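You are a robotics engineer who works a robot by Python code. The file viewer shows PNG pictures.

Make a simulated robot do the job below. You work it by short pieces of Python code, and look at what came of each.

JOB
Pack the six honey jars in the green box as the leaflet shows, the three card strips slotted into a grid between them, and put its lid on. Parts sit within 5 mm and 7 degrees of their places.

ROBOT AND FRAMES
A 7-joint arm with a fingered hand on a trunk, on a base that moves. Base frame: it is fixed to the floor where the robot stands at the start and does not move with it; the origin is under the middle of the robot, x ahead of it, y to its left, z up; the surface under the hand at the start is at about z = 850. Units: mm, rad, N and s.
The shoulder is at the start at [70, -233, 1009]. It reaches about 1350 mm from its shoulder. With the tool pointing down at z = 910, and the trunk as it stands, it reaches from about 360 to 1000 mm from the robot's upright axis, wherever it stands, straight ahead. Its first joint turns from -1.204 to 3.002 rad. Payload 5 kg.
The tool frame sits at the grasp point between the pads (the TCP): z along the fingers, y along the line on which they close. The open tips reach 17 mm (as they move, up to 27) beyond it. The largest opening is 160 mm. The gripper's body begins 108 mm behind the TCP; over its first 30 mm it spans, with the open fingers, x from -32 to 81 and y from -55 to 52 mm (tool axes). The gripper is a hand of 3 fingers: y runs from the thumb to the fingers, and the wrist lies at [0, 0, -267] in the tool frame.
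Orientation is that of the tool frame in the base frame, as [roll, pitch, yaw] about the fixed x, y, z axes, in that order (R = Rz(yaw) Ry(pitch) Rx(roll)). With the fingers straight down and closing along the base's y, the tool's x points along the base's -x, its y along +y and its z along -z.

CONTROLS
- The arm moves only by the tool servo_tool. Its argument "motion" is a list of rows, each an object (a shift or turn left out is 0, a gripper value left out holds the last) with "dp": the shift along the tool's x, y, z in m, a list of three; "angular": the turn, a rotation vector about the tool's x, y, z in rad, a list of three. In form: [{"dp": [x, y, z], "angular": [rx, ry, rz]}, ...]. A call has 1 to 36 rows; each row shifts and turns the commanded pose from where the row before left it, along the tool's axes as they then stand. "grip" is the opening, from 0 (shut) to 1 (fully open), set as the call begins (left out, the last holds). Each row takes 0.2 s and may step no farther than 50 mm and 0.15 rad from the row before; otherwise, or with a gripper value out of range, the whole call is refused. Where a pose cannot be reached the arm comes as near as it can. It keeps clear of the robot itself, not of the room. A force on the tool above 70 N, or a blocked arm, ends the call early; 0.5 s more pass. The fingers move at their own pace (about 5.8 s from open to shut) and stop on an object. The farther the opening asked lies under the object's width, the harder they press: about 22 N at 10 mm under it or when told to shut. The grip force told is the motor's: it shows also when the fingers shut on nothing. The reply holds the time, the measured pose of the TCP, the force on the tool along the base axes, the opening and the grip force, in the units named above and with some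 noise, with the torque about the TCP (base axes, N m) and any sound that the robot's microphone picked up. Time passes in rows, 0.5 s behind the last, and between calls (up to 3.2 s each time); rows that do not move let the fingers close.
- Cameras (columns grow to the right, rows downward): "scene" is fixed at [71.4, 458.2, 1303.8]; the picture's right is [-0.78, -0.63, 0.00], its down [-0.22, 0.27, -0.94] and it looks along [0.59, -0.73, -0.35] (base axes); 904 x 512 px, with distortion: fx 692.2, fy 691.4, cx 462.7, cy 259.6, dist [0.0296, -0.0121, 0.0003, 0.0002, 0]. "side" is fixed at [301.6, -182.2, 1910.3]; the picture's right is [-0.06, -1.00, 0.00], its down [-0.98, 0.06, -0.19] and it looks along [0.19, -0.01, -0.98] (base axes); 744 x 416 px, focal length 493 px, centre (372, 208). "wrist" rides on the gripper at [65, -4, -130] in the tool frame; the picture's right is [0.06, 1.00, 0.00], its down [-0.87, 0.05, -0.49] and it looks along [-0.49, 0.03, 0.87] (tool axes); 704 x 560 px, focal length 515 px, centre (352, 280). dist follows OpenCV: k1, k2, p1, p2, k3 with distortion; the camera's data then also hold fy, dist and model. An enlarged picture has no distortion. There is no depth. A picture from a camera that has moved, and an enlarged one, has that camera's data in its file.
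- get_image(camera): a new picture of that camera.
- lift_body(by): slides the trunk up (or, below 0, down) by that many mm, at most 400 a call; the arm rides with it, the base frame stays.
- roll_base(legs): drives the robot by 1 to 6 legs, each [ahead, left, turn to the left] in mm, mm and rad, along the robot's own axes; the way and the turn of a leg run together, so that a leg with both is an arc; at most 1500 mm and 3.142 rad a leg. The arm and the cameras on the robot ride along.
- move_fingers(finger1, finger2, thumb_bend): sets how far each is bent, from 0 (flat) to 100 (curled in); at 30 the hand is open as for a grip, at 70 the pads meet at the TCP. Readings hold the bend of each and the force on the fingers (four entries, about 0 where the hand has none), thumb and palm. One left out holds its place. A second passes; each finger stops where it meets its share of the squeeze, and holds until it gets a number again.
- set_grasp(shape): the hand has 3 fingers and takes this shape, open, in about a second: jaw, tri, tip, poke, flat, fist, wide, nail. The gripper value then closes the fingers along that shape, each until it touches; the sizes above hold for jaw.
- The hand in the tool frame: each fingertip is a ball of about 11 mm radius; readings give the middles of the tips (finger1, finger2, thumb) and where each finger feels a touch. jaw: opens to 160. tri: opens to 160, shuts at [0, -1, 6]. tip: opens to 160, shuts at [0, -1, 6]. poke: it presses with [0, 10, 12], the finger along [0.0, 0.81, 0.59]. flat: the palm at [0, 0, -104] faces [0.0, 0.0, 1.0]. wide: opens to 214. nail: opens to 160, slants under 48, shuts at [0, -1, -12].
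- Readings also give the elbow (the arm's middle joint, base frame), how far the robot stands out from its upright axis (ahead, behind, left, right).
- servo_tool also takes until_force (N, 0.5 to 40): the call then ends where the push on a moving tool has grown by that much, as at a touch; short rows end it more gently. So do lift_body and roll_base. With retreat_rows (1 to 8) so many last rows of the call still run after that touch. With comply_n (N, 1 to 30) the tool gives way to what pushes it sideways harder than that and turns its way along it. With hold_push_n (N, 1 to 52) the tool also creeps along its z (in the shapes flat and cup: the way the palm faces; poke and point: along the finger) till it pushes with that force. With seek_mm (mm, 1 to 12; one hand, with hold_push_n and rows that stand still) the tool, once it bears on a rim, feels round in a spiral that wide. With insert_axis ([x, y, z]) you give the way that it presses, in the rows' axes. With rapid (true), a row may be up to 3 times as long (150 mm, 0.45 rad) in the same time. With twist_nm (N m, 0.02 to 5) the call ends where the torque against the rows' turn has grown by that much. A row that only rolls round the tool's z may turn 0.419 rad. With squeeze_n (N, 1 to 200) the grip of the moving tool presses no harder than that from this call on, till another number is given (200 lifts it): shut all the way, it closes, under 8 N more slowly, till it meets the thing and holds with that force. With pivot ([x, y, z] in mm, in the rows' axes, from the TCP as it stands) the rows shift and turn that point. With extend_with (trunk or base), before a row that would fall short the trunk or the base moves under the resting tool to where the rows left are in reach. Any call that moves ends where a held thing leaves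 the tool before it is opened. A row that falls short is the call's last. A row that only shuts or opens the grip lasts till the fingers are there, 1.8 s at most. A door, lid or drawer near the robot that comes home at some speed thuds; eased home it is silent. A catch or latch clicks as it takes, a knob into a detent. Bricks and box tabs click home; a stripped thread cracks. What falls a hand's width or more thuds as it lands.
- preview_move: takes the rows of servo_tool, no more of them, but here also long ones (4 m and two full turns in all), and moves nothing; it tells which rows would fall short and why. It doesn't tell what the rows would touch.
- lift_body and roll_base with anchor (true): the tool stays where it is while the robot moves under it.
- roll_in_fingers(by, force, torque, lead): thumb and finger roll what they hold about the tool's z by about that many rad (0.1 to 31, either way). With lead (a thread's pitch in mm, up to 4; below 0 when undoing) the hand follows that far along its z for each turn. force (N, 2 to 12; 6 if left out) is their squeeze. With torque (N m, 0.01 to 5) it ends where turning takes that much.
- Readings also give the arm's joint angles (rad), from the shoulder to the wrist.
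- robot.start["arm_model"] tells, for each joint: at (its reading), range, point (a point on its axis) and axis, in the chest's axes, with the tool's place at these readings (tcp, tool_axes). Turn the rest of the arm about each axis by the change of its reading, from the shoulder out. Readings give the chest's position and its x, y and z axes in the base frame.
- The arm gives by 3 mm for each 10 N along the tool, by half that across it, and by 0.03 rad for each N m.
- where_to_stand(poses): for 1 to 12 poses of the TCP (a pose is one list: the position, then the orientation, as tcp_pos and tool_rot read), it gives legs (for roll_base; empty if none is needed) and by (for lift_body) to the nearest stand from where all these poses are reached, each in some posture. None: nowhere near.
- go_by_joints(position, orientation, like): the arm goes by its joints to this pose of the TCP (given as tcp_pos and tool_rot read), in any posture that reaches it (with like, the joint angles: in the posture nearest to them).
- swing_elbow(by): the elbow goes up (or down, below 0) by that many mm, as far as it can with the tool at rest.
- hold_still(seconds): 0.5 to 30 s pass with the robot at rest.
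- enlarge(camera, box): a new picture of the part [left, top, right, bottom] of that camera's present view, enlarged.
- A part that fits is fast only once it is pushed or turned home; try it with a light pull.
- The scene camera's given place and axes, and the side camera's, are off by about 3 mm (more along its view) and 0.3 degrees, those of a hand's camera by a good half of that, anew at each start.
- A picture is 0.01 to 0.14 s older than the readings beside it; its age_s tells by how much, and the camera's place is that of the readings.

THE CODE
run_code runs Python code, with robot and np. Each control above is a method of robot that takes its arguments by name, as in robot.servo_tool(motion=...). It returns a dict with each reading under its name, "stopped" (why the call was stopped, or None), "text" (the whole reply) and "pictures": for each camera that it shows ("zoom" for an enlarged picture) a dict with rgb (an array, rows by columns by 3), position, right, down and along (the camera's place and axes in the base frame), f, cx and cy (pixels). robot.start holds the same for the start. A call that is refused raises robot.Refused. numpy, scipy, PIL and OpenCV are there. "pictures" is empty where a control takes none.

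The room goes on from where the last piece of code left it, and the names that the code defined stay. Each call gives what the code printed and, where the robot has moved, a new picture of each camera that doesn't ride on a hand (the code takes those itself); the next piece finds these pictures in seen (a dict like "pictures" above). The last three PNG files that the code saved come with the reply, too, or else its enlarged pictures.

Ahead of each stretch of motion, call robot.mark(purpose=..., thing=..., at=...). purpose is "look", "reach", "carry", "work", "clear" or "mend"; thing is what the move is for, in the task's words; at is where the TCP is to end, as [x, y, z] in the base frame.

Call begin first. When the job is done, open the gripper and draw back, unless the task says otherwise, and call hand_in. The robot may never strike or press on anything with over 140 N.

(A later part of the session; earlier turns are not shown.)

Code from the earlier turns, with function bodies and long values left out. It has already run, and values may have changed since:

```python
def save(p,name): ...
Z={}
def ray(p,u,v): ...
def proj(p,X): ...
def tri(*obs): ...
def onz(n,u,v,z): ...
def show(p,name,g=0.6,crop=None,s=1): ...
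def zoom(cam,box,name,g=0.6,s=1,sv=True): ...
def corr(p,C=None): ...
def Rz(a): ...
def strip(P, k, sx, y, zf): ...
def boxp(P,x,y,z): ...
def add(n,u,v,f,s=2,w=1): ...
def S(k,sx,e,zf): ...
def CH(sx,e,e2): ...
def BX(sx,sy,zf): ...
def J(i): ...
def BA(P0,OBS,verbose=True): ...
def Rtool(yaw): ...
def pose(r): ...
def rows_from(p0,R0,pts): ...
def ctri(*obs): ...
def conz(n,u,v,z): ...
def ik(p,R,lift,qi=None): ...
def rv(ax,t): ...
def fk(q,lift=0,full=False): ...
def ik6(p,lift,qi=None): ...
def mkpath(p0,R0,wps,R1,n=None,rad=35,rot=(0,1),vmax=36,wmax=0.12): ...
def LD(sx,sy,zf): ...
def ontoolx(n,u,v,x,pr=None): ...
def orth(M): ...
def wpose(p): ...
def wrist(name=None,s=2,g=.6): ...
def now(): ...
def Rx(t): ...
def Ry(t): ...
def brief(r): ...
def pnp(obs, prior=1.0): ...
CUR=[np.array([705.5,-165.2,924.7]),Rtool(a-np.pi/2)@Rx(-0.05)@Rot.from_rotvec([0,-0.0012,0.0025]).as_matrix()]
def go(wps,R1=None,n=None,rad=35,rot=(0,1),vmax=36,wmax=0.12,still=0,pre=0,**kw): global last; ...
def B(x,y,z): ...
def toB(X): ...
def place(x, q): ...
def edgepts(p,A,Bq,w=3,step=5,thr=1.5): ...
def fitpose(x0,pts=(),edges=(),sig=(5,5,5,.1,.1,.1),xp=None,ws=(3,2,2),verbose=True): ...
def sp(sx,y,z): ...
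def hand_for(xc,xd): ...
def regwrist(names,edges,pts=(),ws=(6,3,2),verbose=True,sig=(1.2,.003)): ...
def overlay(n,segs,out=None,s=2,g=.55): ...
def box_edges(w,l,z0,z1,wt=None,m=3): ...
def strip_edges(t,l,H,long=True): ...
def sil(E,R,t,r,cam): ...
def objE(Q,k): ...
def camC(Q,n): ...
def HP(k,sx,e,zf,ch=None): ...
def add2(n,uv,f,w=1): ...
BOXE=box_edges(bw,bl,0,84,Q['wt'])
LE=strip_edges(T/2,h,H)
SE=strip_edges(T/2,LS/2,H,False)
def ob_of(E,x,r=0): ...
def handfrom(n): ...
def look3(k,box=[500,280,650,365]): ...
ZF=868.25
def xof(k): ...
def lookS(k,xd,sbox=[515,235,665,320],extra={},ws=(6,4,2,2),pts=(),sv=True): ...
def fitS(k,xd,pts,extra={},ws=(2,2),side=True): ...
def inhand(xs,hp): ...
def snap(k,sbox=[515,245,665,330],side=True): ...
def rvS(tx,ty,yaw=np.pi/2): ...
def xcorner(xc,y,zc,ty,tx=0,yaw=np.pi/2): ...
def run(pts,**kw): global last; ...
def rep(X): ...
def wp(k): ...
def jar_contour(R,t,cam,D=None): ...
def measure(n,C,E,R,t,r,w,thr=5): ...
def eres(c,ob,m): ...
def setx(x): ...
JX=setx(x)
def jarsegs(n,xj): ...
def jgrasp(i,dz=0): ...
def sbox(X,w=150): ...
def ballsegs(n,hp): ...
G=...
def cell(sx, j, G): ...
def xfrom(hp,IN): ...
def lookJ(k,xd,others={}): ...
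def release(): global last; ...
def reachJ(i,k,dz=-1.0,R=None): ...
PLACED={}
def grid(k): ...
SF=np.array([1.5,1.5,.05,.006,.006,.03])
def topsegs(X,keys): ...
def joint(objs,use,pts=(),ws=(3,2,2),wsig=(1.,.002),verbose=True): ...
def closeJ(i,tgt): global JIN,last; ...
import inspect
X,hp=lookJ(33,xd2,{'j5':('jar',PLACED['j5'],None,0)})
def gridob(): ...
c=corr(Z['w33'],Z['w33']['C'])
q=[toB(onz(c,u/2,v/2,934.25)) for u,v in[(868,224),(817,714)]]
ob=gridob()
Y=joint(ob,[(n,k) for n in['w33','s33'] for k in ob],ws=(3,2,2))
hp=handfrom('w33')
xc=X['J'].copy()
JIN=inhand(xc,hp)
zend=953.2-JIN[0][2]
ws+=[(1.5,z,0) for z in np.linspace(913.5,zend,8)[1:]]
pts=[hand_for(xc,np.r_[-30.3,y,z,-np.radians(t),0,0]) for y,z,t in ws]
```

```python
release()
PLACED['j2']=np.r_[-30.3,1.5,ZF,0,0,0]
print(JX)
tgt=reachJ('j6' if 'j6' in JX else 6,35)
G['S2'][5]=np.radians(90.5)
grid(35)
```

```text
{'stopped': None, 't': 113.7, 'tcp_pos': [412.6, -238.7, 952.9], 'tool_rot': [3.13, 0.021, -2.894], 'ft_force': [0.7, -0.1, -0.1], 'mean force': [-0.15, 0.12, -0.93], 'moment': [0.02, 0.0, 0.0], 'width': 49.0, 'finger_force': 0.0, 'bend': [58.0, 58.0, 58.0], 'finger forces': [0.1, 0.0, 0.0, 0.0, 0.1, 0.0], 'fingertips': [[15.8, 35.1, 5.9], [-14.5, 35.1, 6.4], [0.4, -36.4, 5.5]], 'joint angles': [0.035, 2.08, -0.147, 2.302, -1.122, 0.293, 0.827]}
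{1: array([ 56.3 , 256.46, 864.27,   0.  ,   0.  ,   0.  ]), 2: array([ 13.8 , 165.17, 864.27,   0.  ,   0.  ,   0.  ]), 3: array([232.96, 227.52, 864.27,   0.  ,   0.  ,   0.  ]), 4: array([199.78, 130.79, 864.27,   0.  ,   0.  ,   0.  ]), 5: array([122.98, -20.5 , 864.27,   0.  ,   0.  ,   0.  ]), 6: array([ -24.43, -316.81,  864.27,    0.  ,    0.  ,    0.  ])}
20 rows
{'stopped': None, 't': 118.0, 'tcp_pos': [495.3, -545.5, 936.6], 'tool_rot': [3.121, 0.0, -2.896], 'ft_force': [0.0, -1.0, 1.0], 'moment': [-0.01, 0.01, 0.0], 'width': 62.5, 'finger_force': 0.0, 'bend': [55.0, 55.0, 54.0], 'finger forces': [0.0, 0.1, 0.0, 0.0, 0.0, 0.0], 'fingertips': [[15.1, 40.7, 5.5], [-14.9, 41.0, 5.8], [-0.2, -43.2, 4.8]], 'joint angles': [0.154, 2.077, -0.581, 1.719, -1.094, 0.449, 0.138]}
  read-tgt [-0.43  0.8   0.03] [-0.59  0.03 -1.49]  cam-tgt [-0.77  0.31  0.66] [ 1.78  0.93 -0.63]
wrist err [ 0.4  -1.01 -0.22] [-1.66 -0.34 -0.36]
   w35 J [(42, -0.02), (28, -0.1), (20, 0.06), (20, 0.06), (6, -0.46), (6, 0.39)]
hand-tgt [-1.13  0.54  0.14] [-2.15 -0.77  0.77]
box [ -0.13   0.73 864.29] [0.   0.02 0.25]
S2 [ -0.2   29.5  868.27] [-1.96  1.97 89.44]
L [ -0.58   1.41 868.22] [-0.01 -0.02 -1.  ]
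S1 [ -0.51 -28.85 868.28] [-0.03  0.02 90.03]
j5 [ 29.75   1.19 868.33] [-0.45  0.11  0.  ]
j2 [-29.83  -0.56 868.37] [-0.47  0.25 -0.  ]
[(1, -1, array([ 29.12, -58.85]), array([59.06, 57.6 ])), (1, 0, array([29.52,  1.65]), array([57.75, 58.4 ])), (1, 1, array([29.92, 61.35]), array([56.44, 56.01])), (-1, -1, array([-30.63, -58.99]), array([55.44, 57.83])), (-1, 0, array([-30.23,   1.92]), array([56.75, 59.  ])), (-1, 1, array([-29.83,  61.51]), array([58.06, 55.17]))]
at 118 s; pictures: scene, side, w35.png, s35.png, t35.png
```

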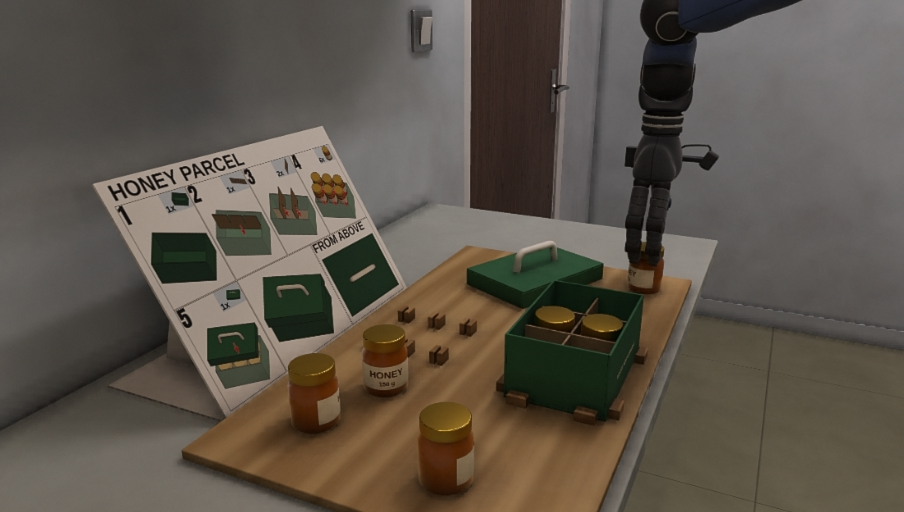

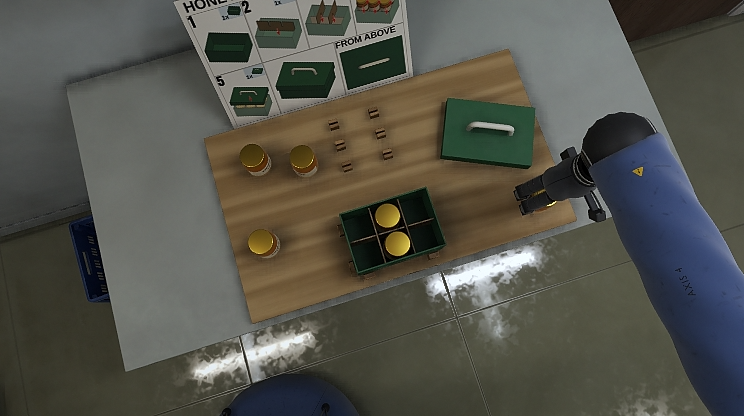

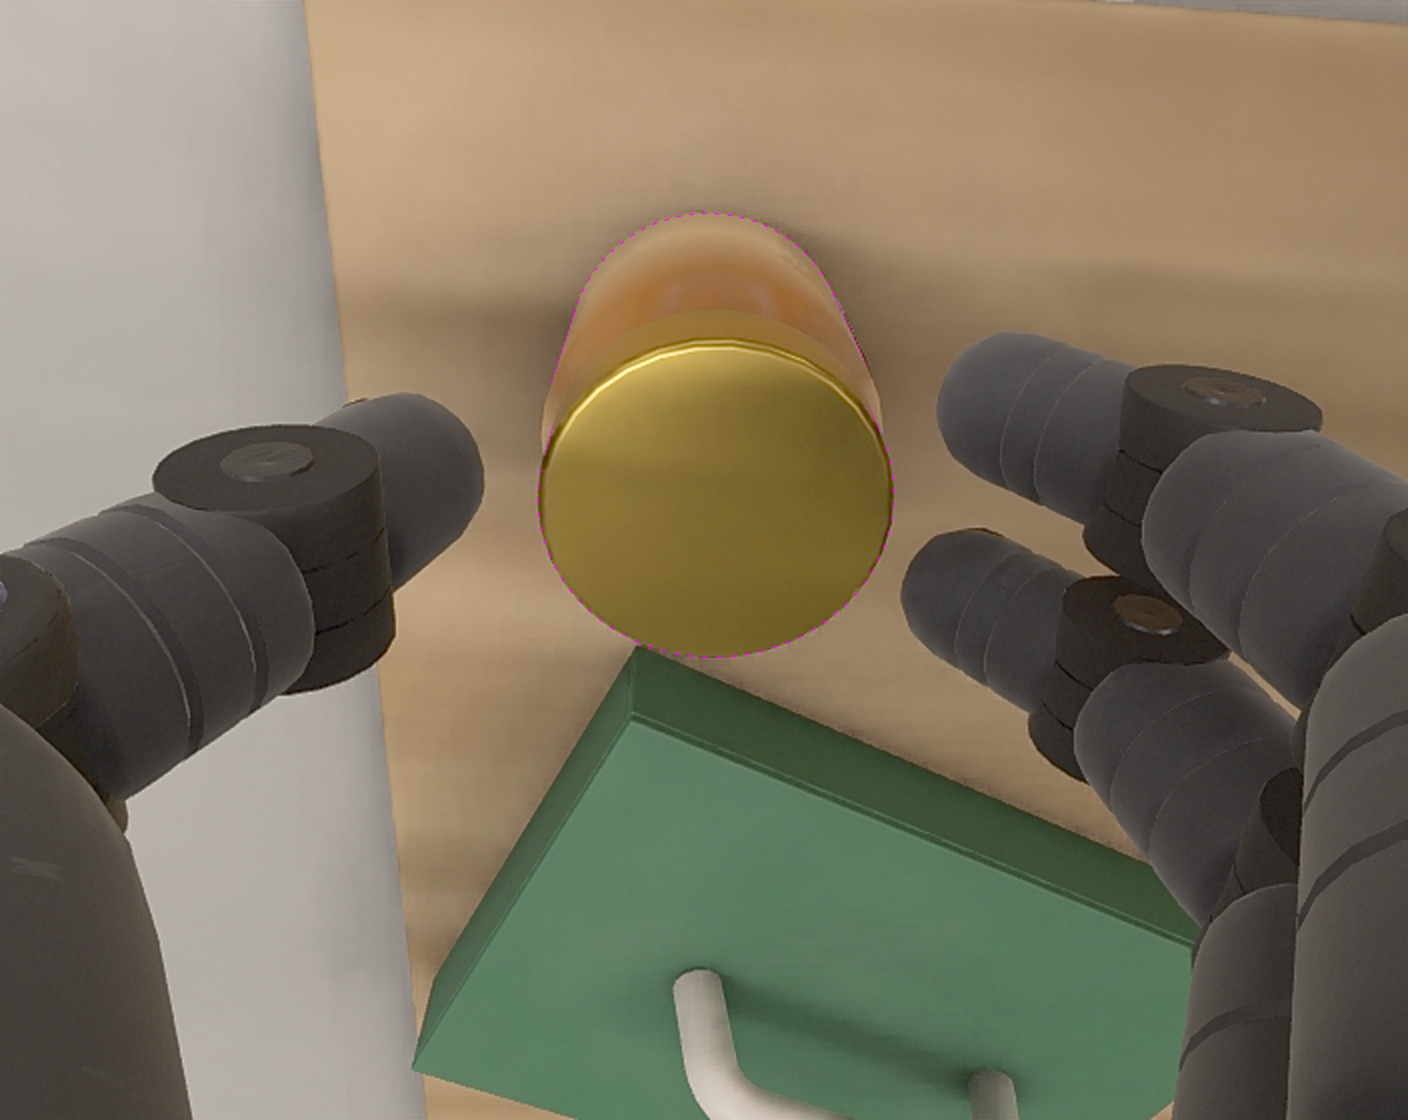

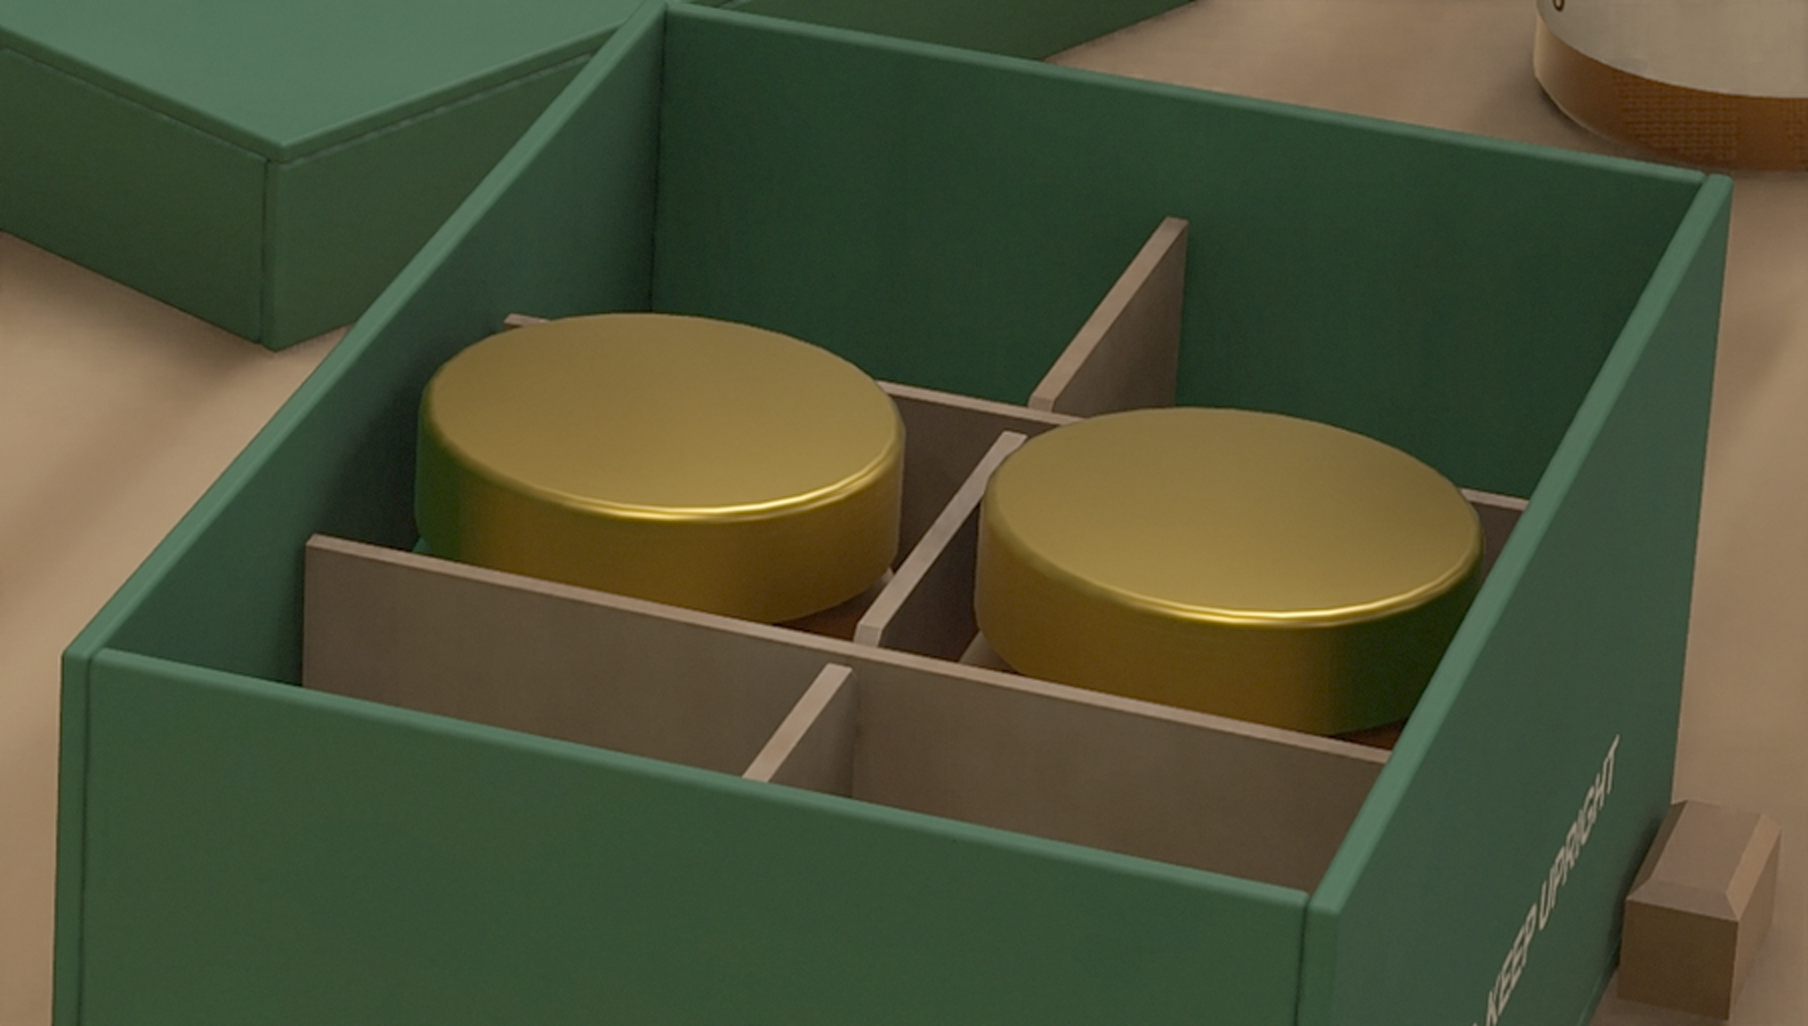

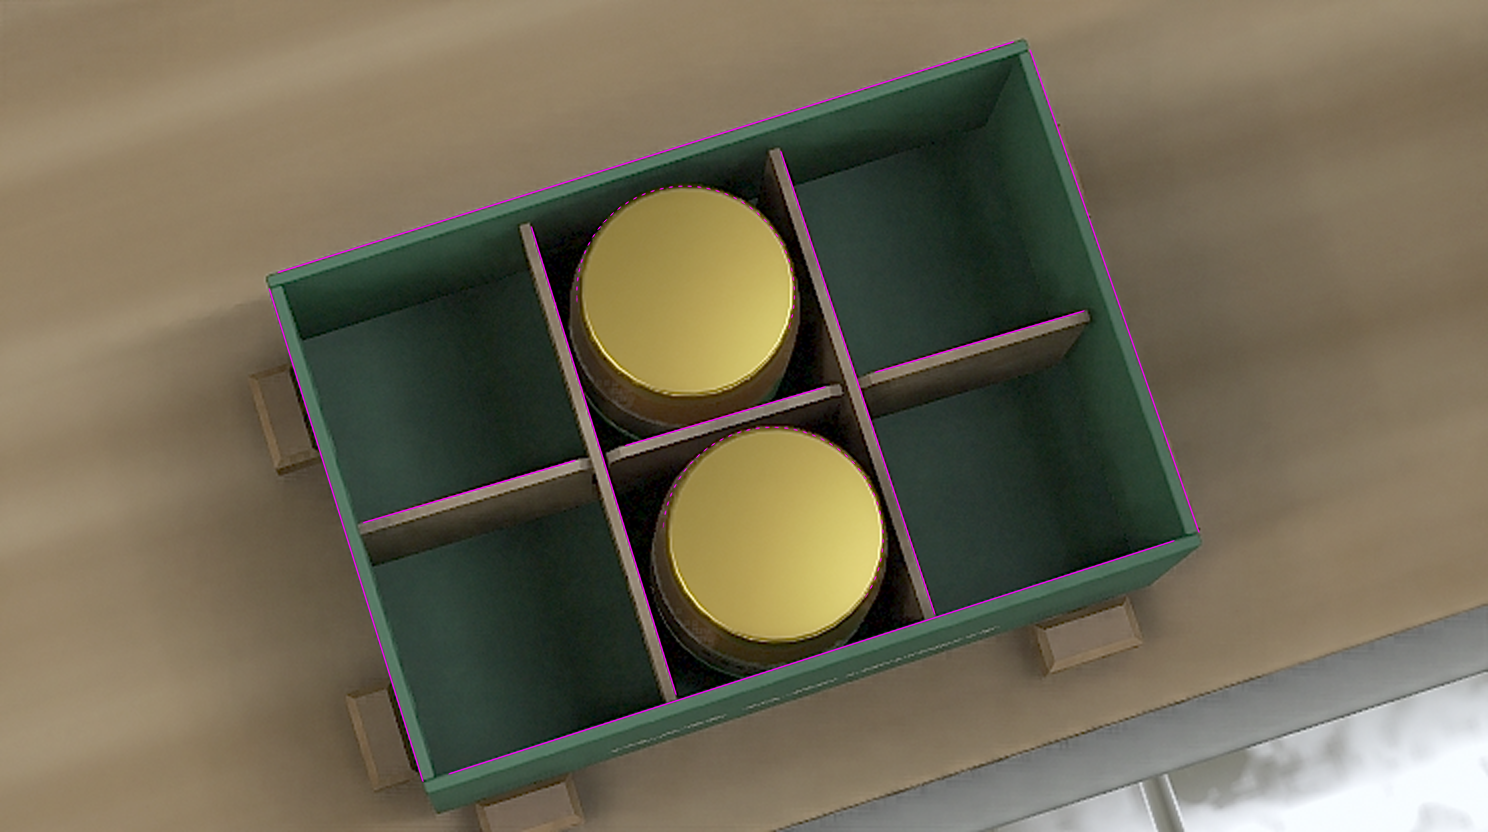

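```python
def aim(sx,j):
    c,s=cell(sx,j,G);slack=s-54.14
    # keep 1.4 mm (or what there is) clear of the strips, the box wall guides the other side
    gap=np.clip(np.minimum(slack/2,slack-1.5),-.1,None)
    return c+np.array([sx,j])*(slack/2-gap)
def carryJ(sx,j,k,dyaw=0.,vmax=20,rot=(.2,.8),via=[]):
    xy=aim(sx,j);inw=-np.array([sx,j],float);R1=Rz(dyaw)@CUR[1]
    hpos=lambda q,z:B(q[0],q[1],z)-R1@JIN[0]
    p1=hpos(xy+inw*1.0,937.3);pm=hpos(xy+inw*[4.5,3.5],944.5);pa=np.r_[pm[:2],1043]
    robot.mark(purpose='carry',thing='honey jar',at=np.r_[hpos(xy,890)[:2],962].tolist())
    go([np.r_[CUR[0][:2],1043]]+via+[pa,pm,p1],R1,rad=[30]+[30]*len(via)+[15,2],vmax=vmax,rot=rot)
    xd=np.r_[xy+inw,937.3,0,0,0];print('aim',xy)
    return lookJ(k,xd,{kk:('jar',v,None,0) for kk,v in PLACED.items()})
print([aim(sx,j) for sx in(1,-1) for j in(-1,1)])
closeJ(6,tgt)
X,hp=carryJ(-1,-1,36)
```

```text
[array([ 29.12, -58.85]), array([30.27, 61.92]), array([-31.38, -58.99]), array([-29.83,  62.13])]
5 rows
{'stopped': None, 't': 119.5, 'tcp_pos': [495.5, -545.8, 934.2], 'tool_rot': [3.121, 0.0, -2.896], 'ft_force': [-0.8, 0.3, 0.3], 'mean force': [0.04, 0.45, 0.24], 'moment': [0.03, 0.0, 0.0], 'width': 41.6, 'finger_force': 14.3, 'bend': [60.0, 60.0, 59.0], 'finger forces': [4.5, 6.1, 0.0, 0.0, 10.6, 0.1], 'fingertips': [[15.2, 29.8, 6.6], [-14.6, 31.1, 6.5], [0.9, -32.3, 4.2]], 'touch': [[11.2, 23.1, 6.5], [-12.1, 22.3, 6.4], [-1.4, -23.2, 5.2]], 'joint angles': [0.152, 2.075, -0.579, 1.717, -1.094, 0.449, 0.138]}
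  read-tgt [-0.23  0.5  -2.37] [-2.75  0.78 -0.71]  cam-tgt [-0.07  0.63 -0.29] [-2.19  1.07 -1.12]
cap top in hand [-0.3   2.22 -0.96]
25 rows
{'stopped': None, 't': 124.9, 'tcp_pos': [429.8, -296.2, 1009.5], 'tool_rot': [3.121, 0.002, -2.896], 'ft_force': [0.3, 0.4, -2.4], 'moment': [-0.01, 0.03, -0.01], 'width': 41.5, 'finger_force': 13.9, 'bend': [60.0, 60.0, 59.0], 'finger forces': [5.8, 5.9, 0.1, 0.0, 12.0, 0.0], 'fingertips': [[15.2, 29.8, 6.6], [-14.6, 31.1, 6.5], [0.9, -32.3, 4.2]], 'touch': [[10.3, 23.0, 5.8], [-11.9, 23.2, 5.9], [-0.5, -22.6, 5.5]], 'joint angles': [0.159, 2.149, -0.241, 2.189, -1.168, 0.436, 0.663]}
  read-tgt [ 2.37  0.47 -0.1 ] [-2.75 -1.22 -0.74]  cam-tgt [ 1.41 -0.9  -0.06] [-1.95  1.7   1.4 ]
aim [-31.38 -58.99]
wrist err [0.83 0.45 0.15] [-1.2  -1.21 -4.1 ]
J [-29.03 -58.36 938.35] deg [ 0.28  0.24 -0.03] sd [0.05 0.08 0.06] [0.11 0.09 1.15]
   w36 box [(38, -0.05), (59, -0.05), (6, 0.21), (11, -0.12), (68, 0.19), (42, 0.27)]
   w36 L []
   w36 S1 [(6, -0.12), (12, 0.14)]
   w36 S2 [(13, -0.16)]
   w36 j5 [(17, -0.35), (2, -0.91), (1, 0.77), (6, -1.09)]
   w36 j2 [(1, 0.7), (3, -0.19), (5, -0.07), (11, -0.16)]
   w36 J [(36, -0.03), (28, -0.02), (20, 0.3), (19, 0.03), (1, -1.26), (3, 0.7)]
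   s36 J [(12, -0.76), (35, -0.16), (19, 0.21), (20, 0.31), (6, -0.87)]
hand-CUR [1.16 0.05 0.15] jar err [ 1.35 -0.38  1.05] in hand [-0.46  0.65 71.42]
at 125 s; pictures: scene, side, w36.png, s36.png
```

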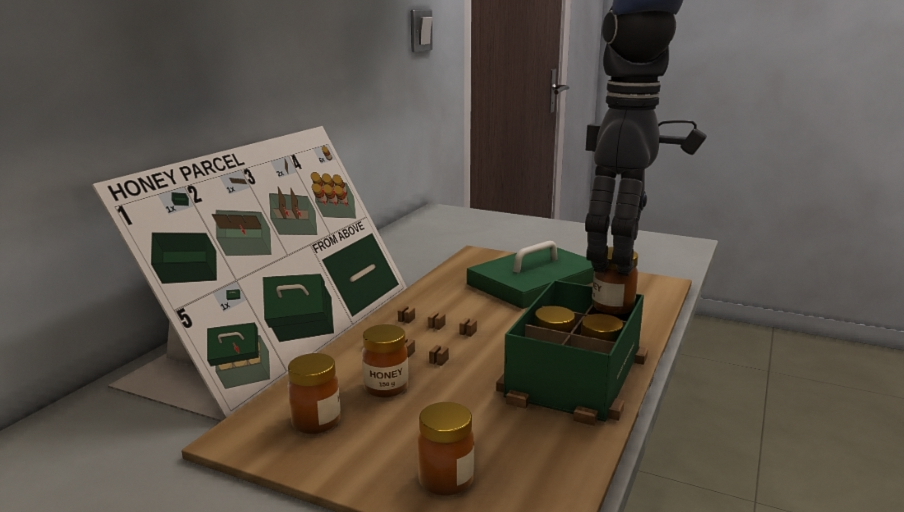

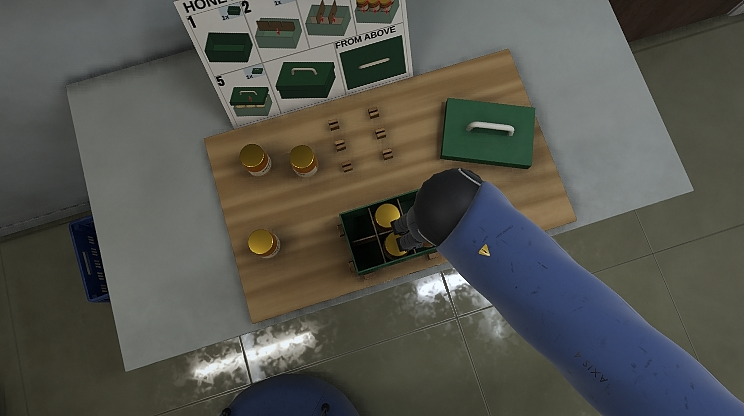

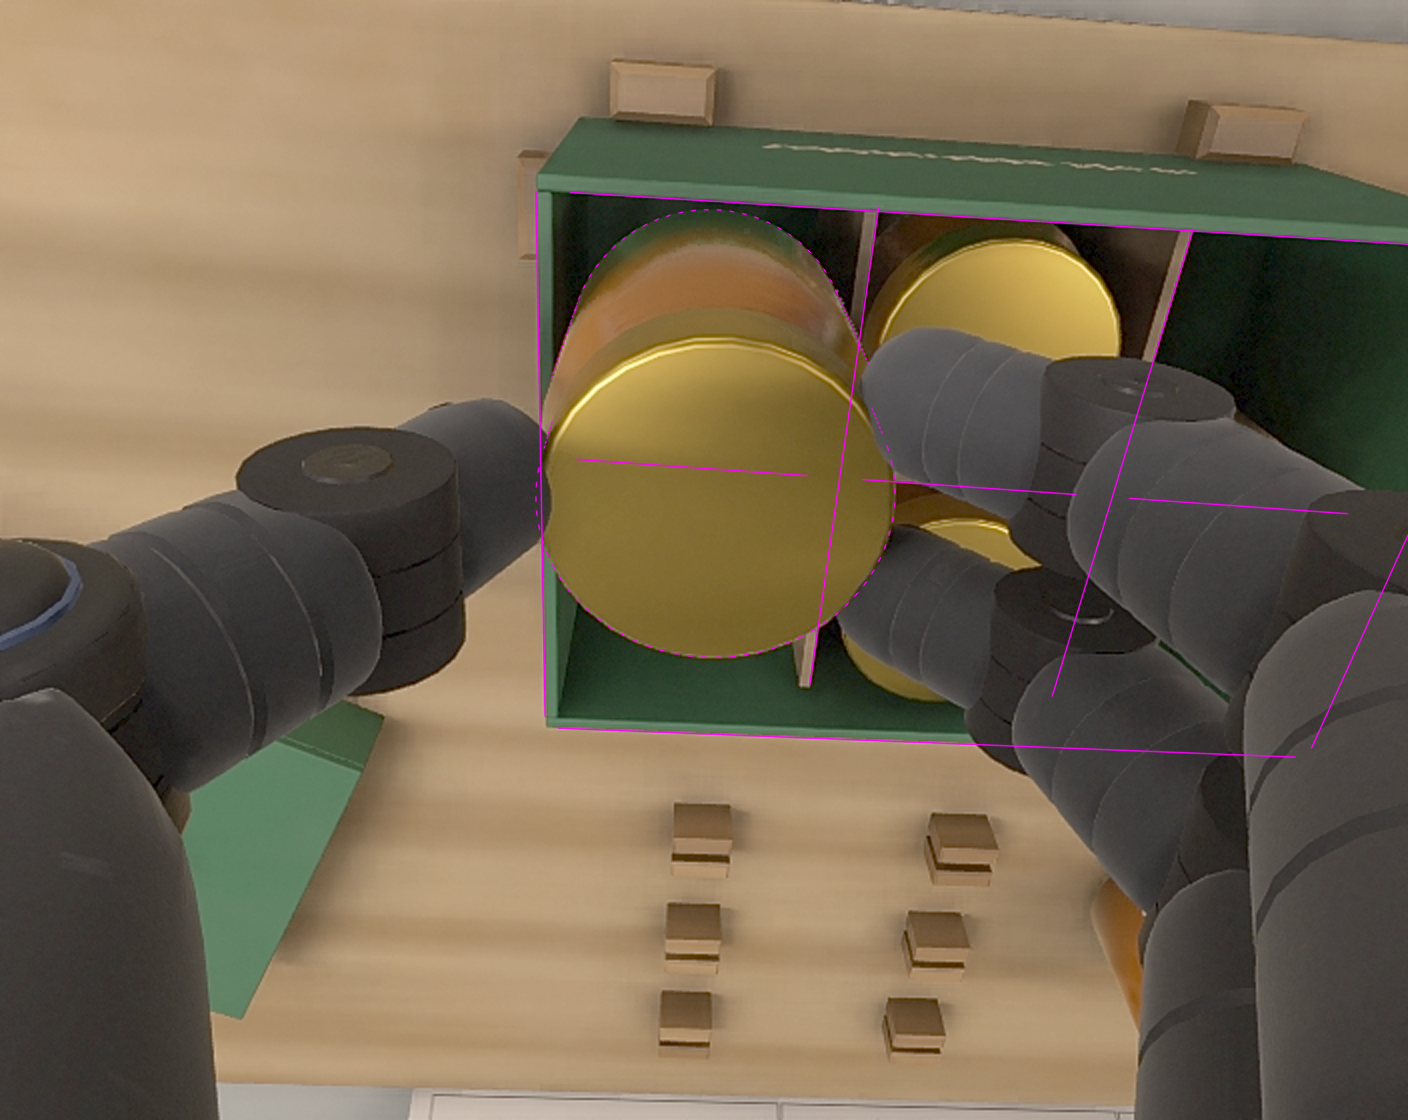

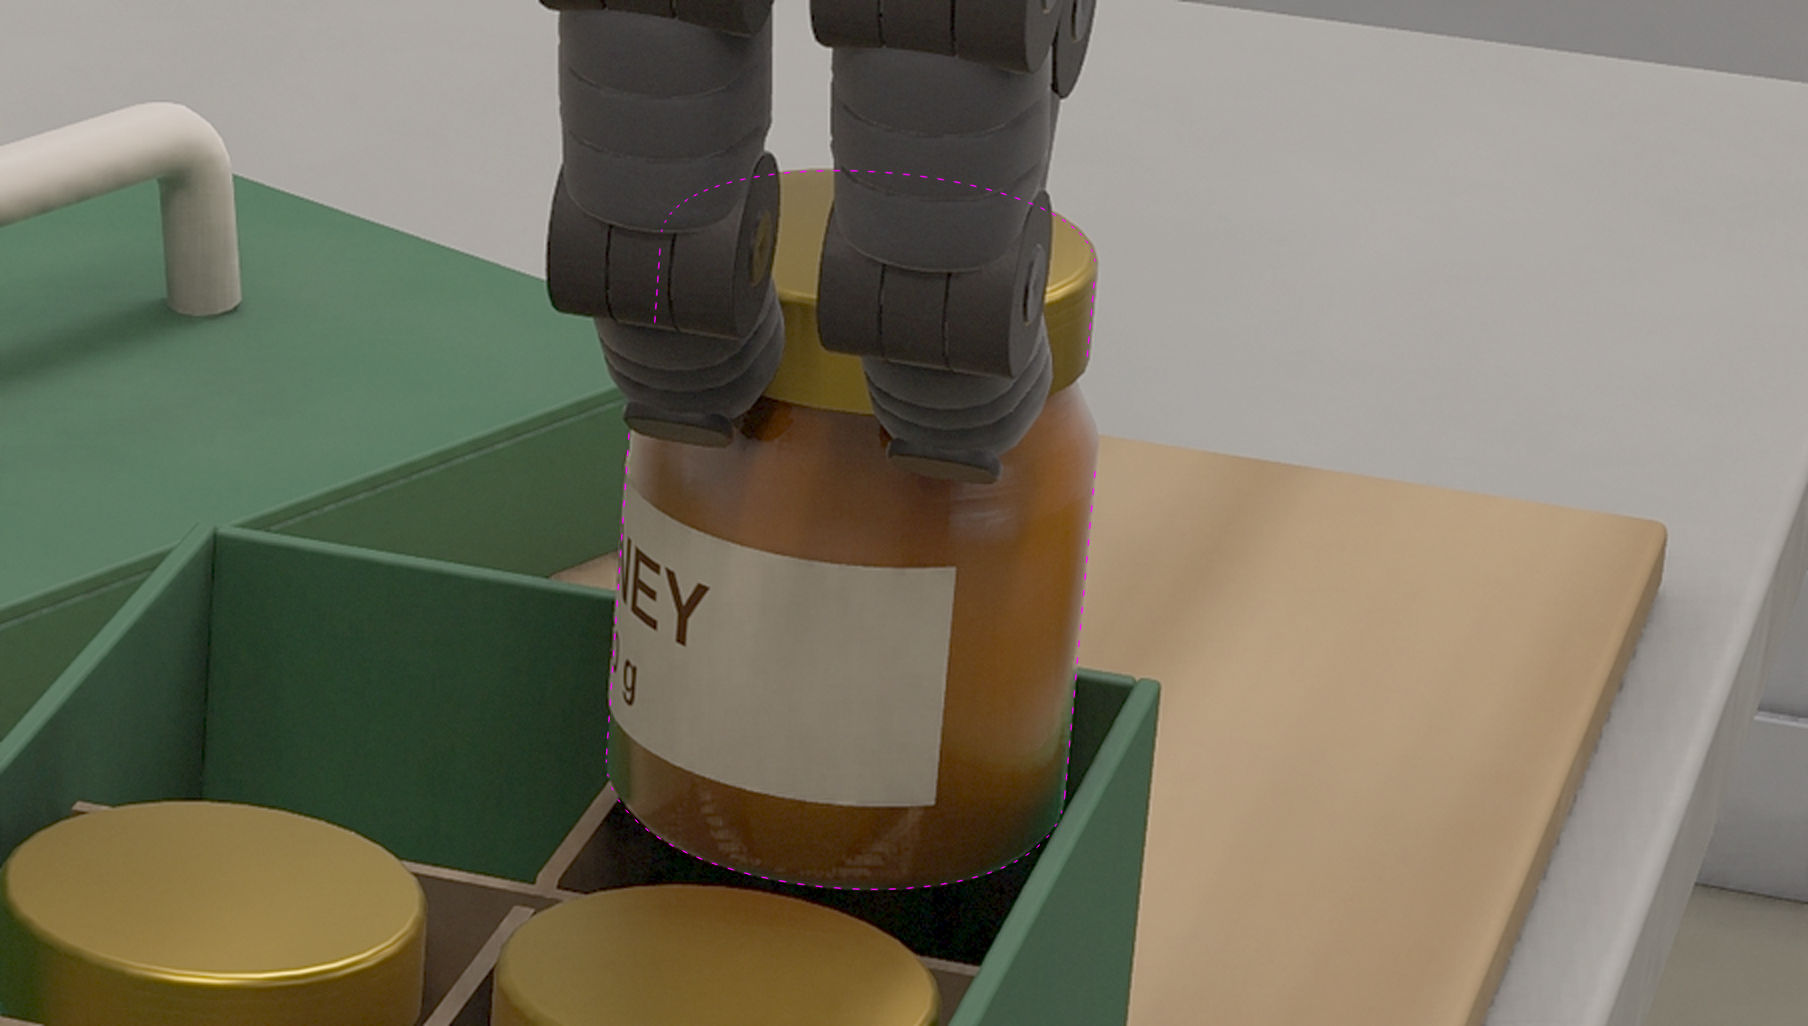

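```python
def downJ(sx,j,X,hp,k,endxy,ztcp=962.3):
    global JIN
    CUR[:]=hp;JIN=inhand(X['J'],hp);xc=X['J'].copy();xy=aim(sx,j);zend=ztcp-JIN[0][2]
    st=[np.r_[(xy*.7+xc[:2]*.3),xc[2]-.6],np.r_[xy,936.3],np.r_[xy,934.8],np.r_[xy,933],np.r_[xy,930.3]]
    for f,z in zip([.15,.4,.7,1,1,1,1,1],np.linspace(930.3,zend+2.5,9)[1:]): st.append(np.r_[xy+(np.array(endxy)-xy)*f,z])
    st.append(np.r_[endxy,zend])
    run([hand_for(xc,np.r_[q,0,0,0]) for q in st],until_force=2.2)
    snap(k,sbox(B(xy[0],xy[1],950),170),side=False)
downJ(-1,-1,X,hp,37,[-30.3,-59.6])
```

```text
14 rows
{'stopped': None, 't': 128.1, 'tcp_pos': [428.6, -298.8, 962.4], 'tool_rot': [3.128, 0.001, -2.898], 'ft_force': [-0.4, -0.2, -2.3], 'moment': [-0.03, -0.02, 0.01], 'width': 41.5, 'finger_force': 13.8, 'bend': [60.0, 60.0, 59.0], 'finger forces': [5.7, 6.0, 0.0, 0.1, 12.0, 0.0], 'fingertips': [[15.2, 29.8, 6.6], [-14.6, 31.1, 6.5], [0.9, -32.3, 4.2]], 'touch': [[11.4, 22.4, 5.7], [-11.8, 22.9, 5.9], [-1.4, -23.6, 4.9]], 'joint angles': [0.126, 2.094, -0.272, 2.204, -1.145, 0.342, 0.675]}
at 128 s; pictures: scene, side, w37.png, s37.png
```

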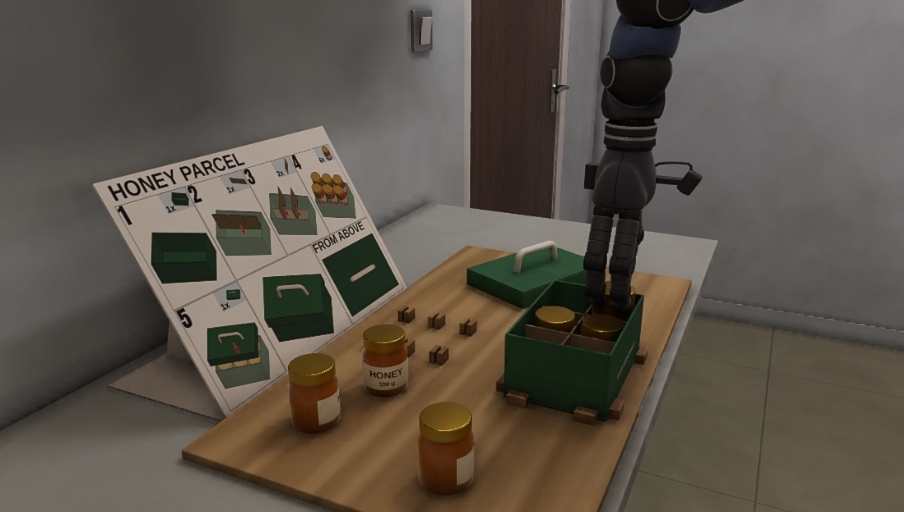

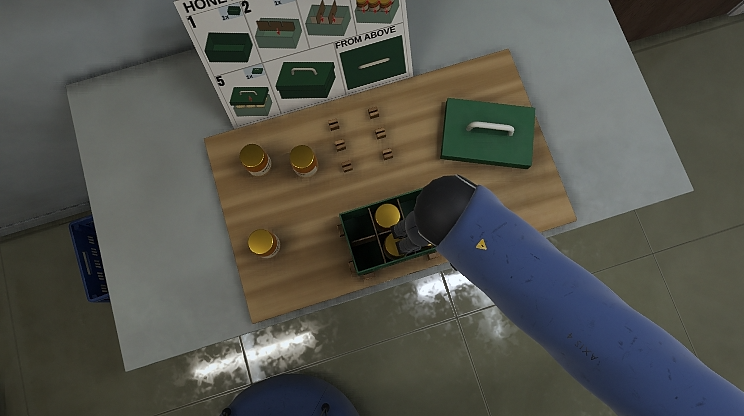

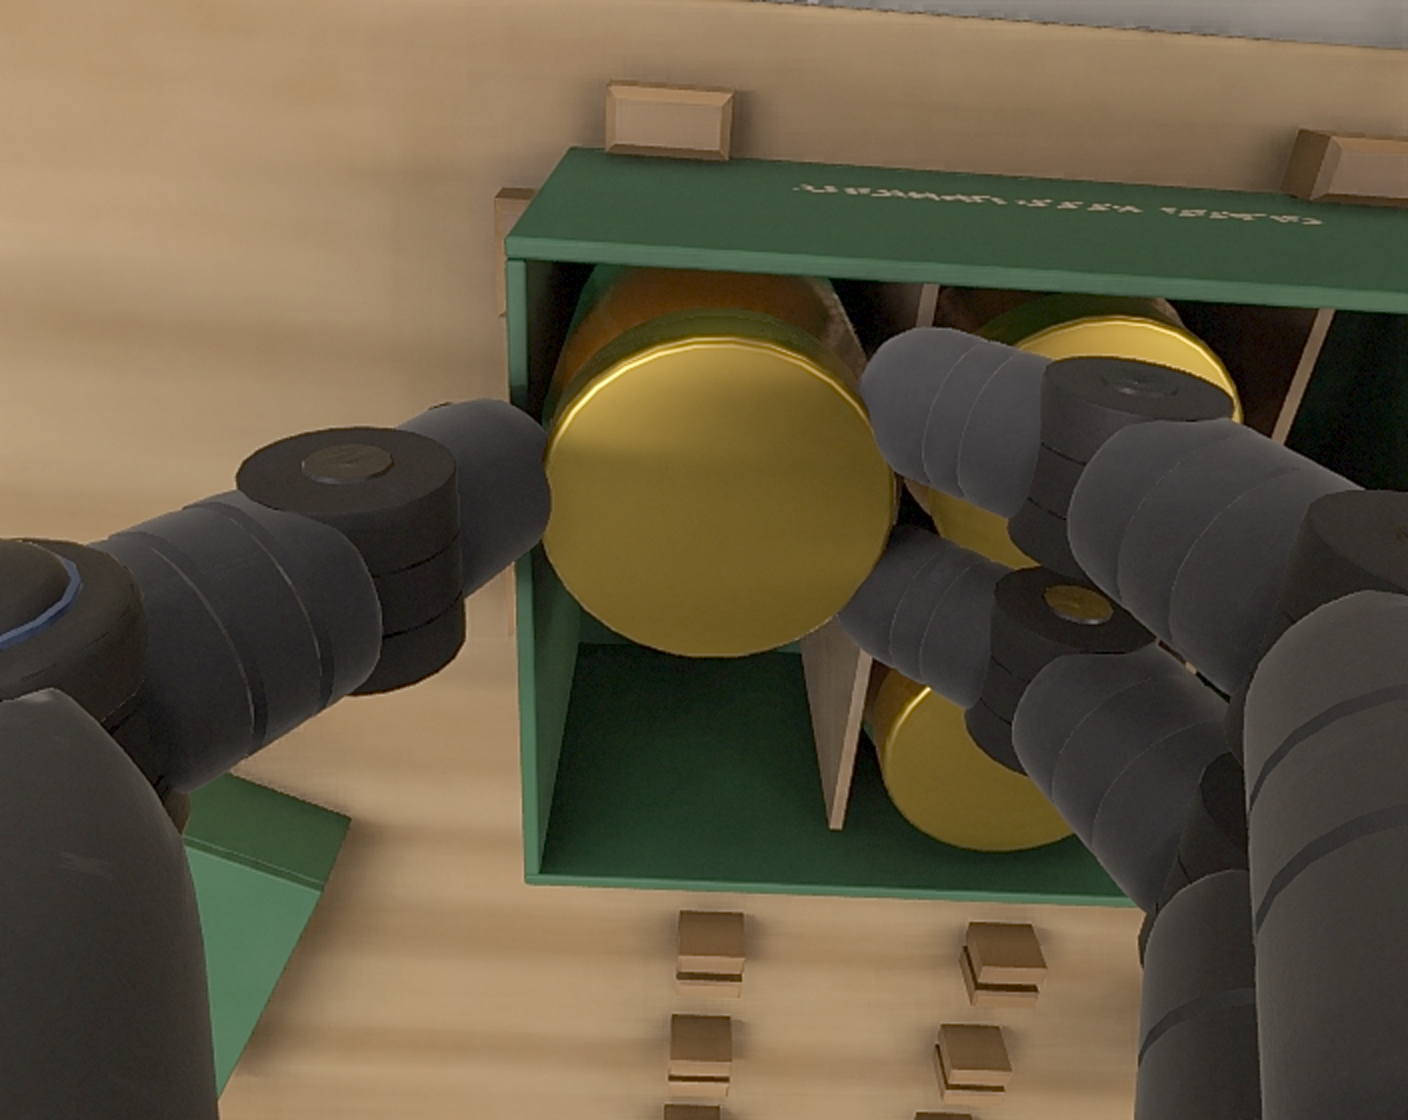

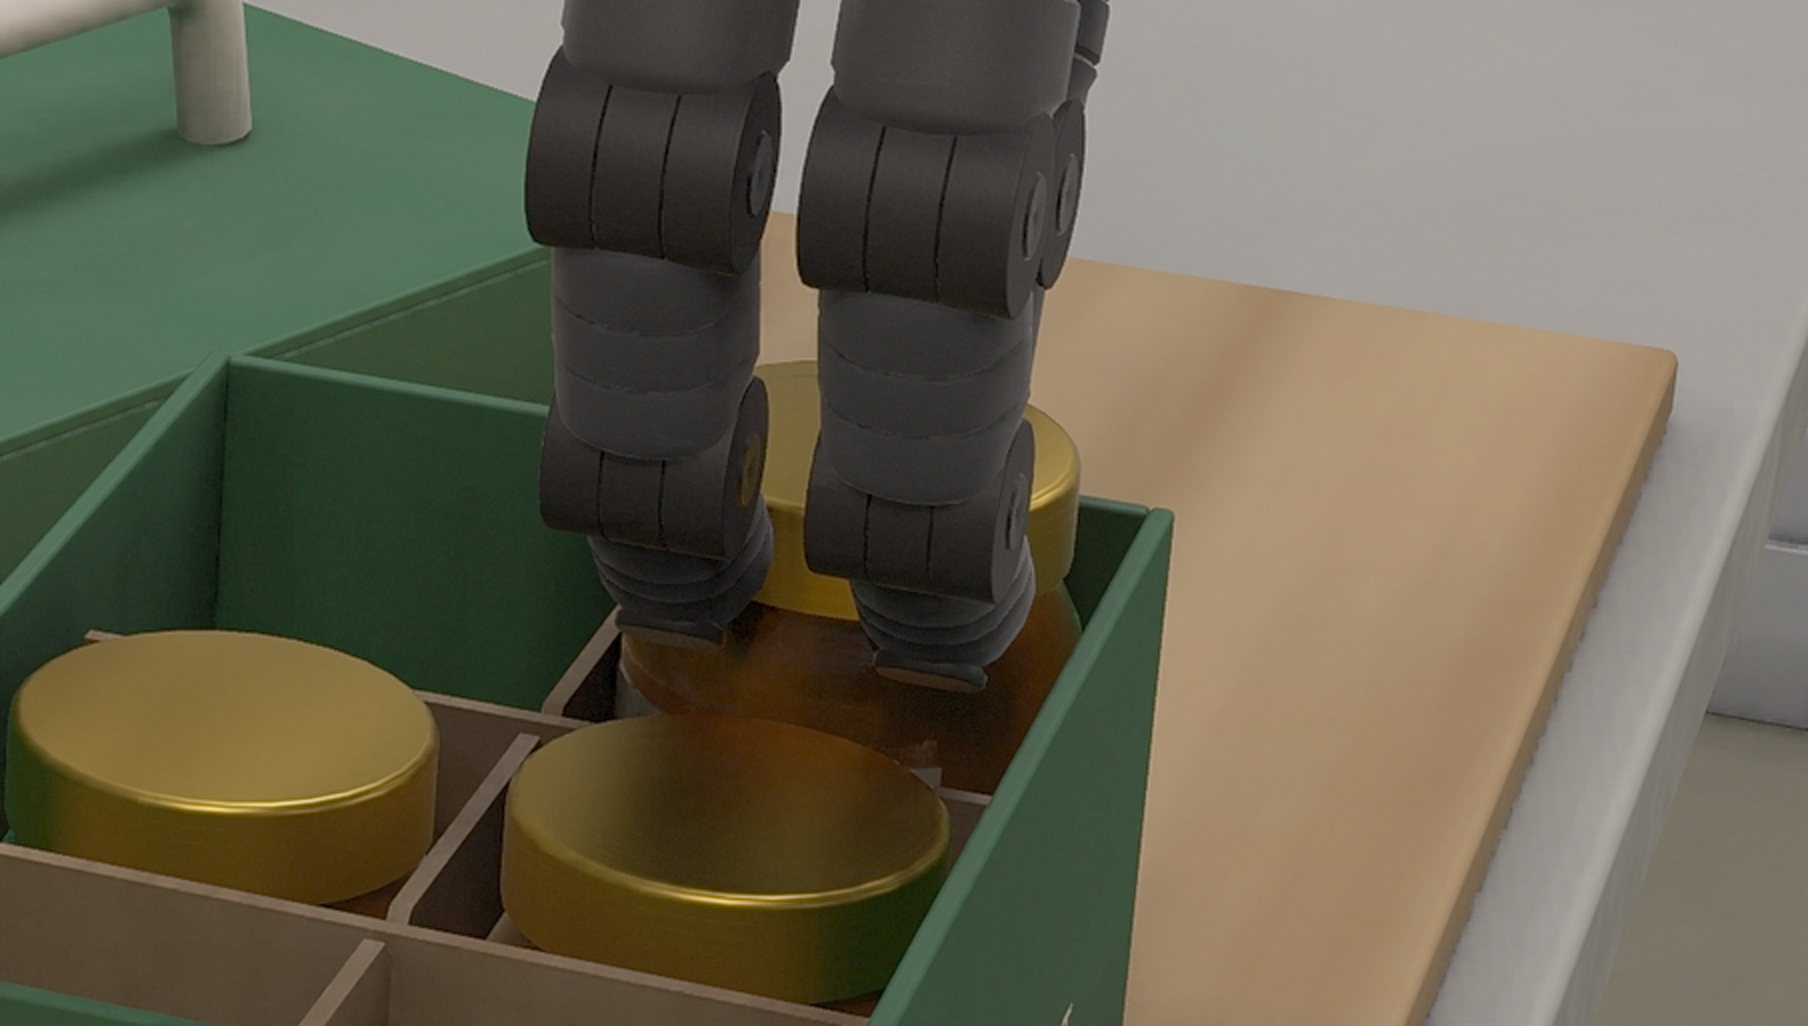

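```python
release()
PLACED['j6']=np.r_[-30.3,-59.6,ZF,0,0,0]
tgt=reachJ(4,38,dz=-.3)
grid(38)
```

```text
{'stopped': None, 't': 129.3, 'tcp_pos': [428.2, -298.4, 961.4], 'tool_rot': [3.128, 0.001, -2.898], 'ft_force': [0.2, -0.1, -0.3], 'mean force': [-0.08, -0.27, -1.08], 'moment': [0.0, 0.01, 0.0], 'width': 49.5, 'finger_force': 0.1, 'bend': [58.0, 58.0, 58.0], 'finger forces': [0.0, 0.0, 0.0, 0.1, 0.1, 0.1], 'fingertips': [[14.8, 34.0, 5.9], [-14.4, 33.9, 6.3], [0.4, -36.0, 4.3]], 'joint angles': [0.127, 2.094, -0.274, 2.206, -1.145, 0.342, 0.675]}
19 rows
{'stopped': None, 't': 133.4, 'tcp_pos': [606.9, -58.7, 937.4], 'tool_rot': [3.123, 0.001, -2.899], 'ft_force': [1.0, -0.4, 0.3], 'moment': [0.01, 0.0, -0.01], 'width': 62.6, 'finger_force': 0.1, 'bend': [55.0, 55.0, 54.0], 'finger forces': [0.0, 0.0, 0.0, 0.0, 0.0, 0.0], 'fingertips': [[14.9, 41.4, 5.5], [-15.6, 40.8, 6.1], [-0.3, -42.3, 3.7]], 'joint angles': [-0.675, 2.368, 0.422, 1.92, -0.953, 0.422, 0.997]}
  read-tgt [ 1.78 -0.92  0.13] [ 1.41 -1.03  1.49]  cam-tgt [ 1.08 -0.81  0.42] [-0.41  0.18 -0.58]
wrist err [ 0.19 -0.34 -0.33] [-1.14 -2.05 -1.25]
   w38 J [(44, 0.02), (28, -0.0), (20, 0.15), (20, 0.03), (4, -0.76), (3, 0.51)]
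hand-tgt [ 0.12 -0.67  0.41] [-1.92 -1.12  0.64]
box [ -0.37   0.59 864.24] [0.   0.02 0.14]
S2 [  0.01  29.1  868.29] [-2.04  2.04 89.21]
L [ -0.63   1.41 868.22] [-0.   -0.07 -0.7 ]
S1 [ -0.51 -28.85 868.29] [-0.03  0.02 89.91]
j5 [ 29.51   1.15 868.33] [-0.44  0.16  0.  ]
j2 [-30.08  -0.66 868.35] [-0.66  0.34  0.  ]
j6 [-29.96 -59.4  868.42] [-0.04  0.19  0.  ]
[(1, -1, array([ 29.05, -58.97]), array([58.5 , 57.73])), (1, 0, array([29.35,  1.42]), array([57.62, 58.05])), (1, 1, array([29.64, 61.05]), array([56.74, 56.22])), (-1, -1, array([-30.7, -59. ]), array([56.  , 57.96])), (-1, 0, array([-30.4 ,   1.87]), array([56.88, 58.77])), (-1, 1, array([-30.11,  61.38]), array([57.76, 55.27]))]
at 133 s; pictures: scene, side, w38.png, s38.png, t38.png
```

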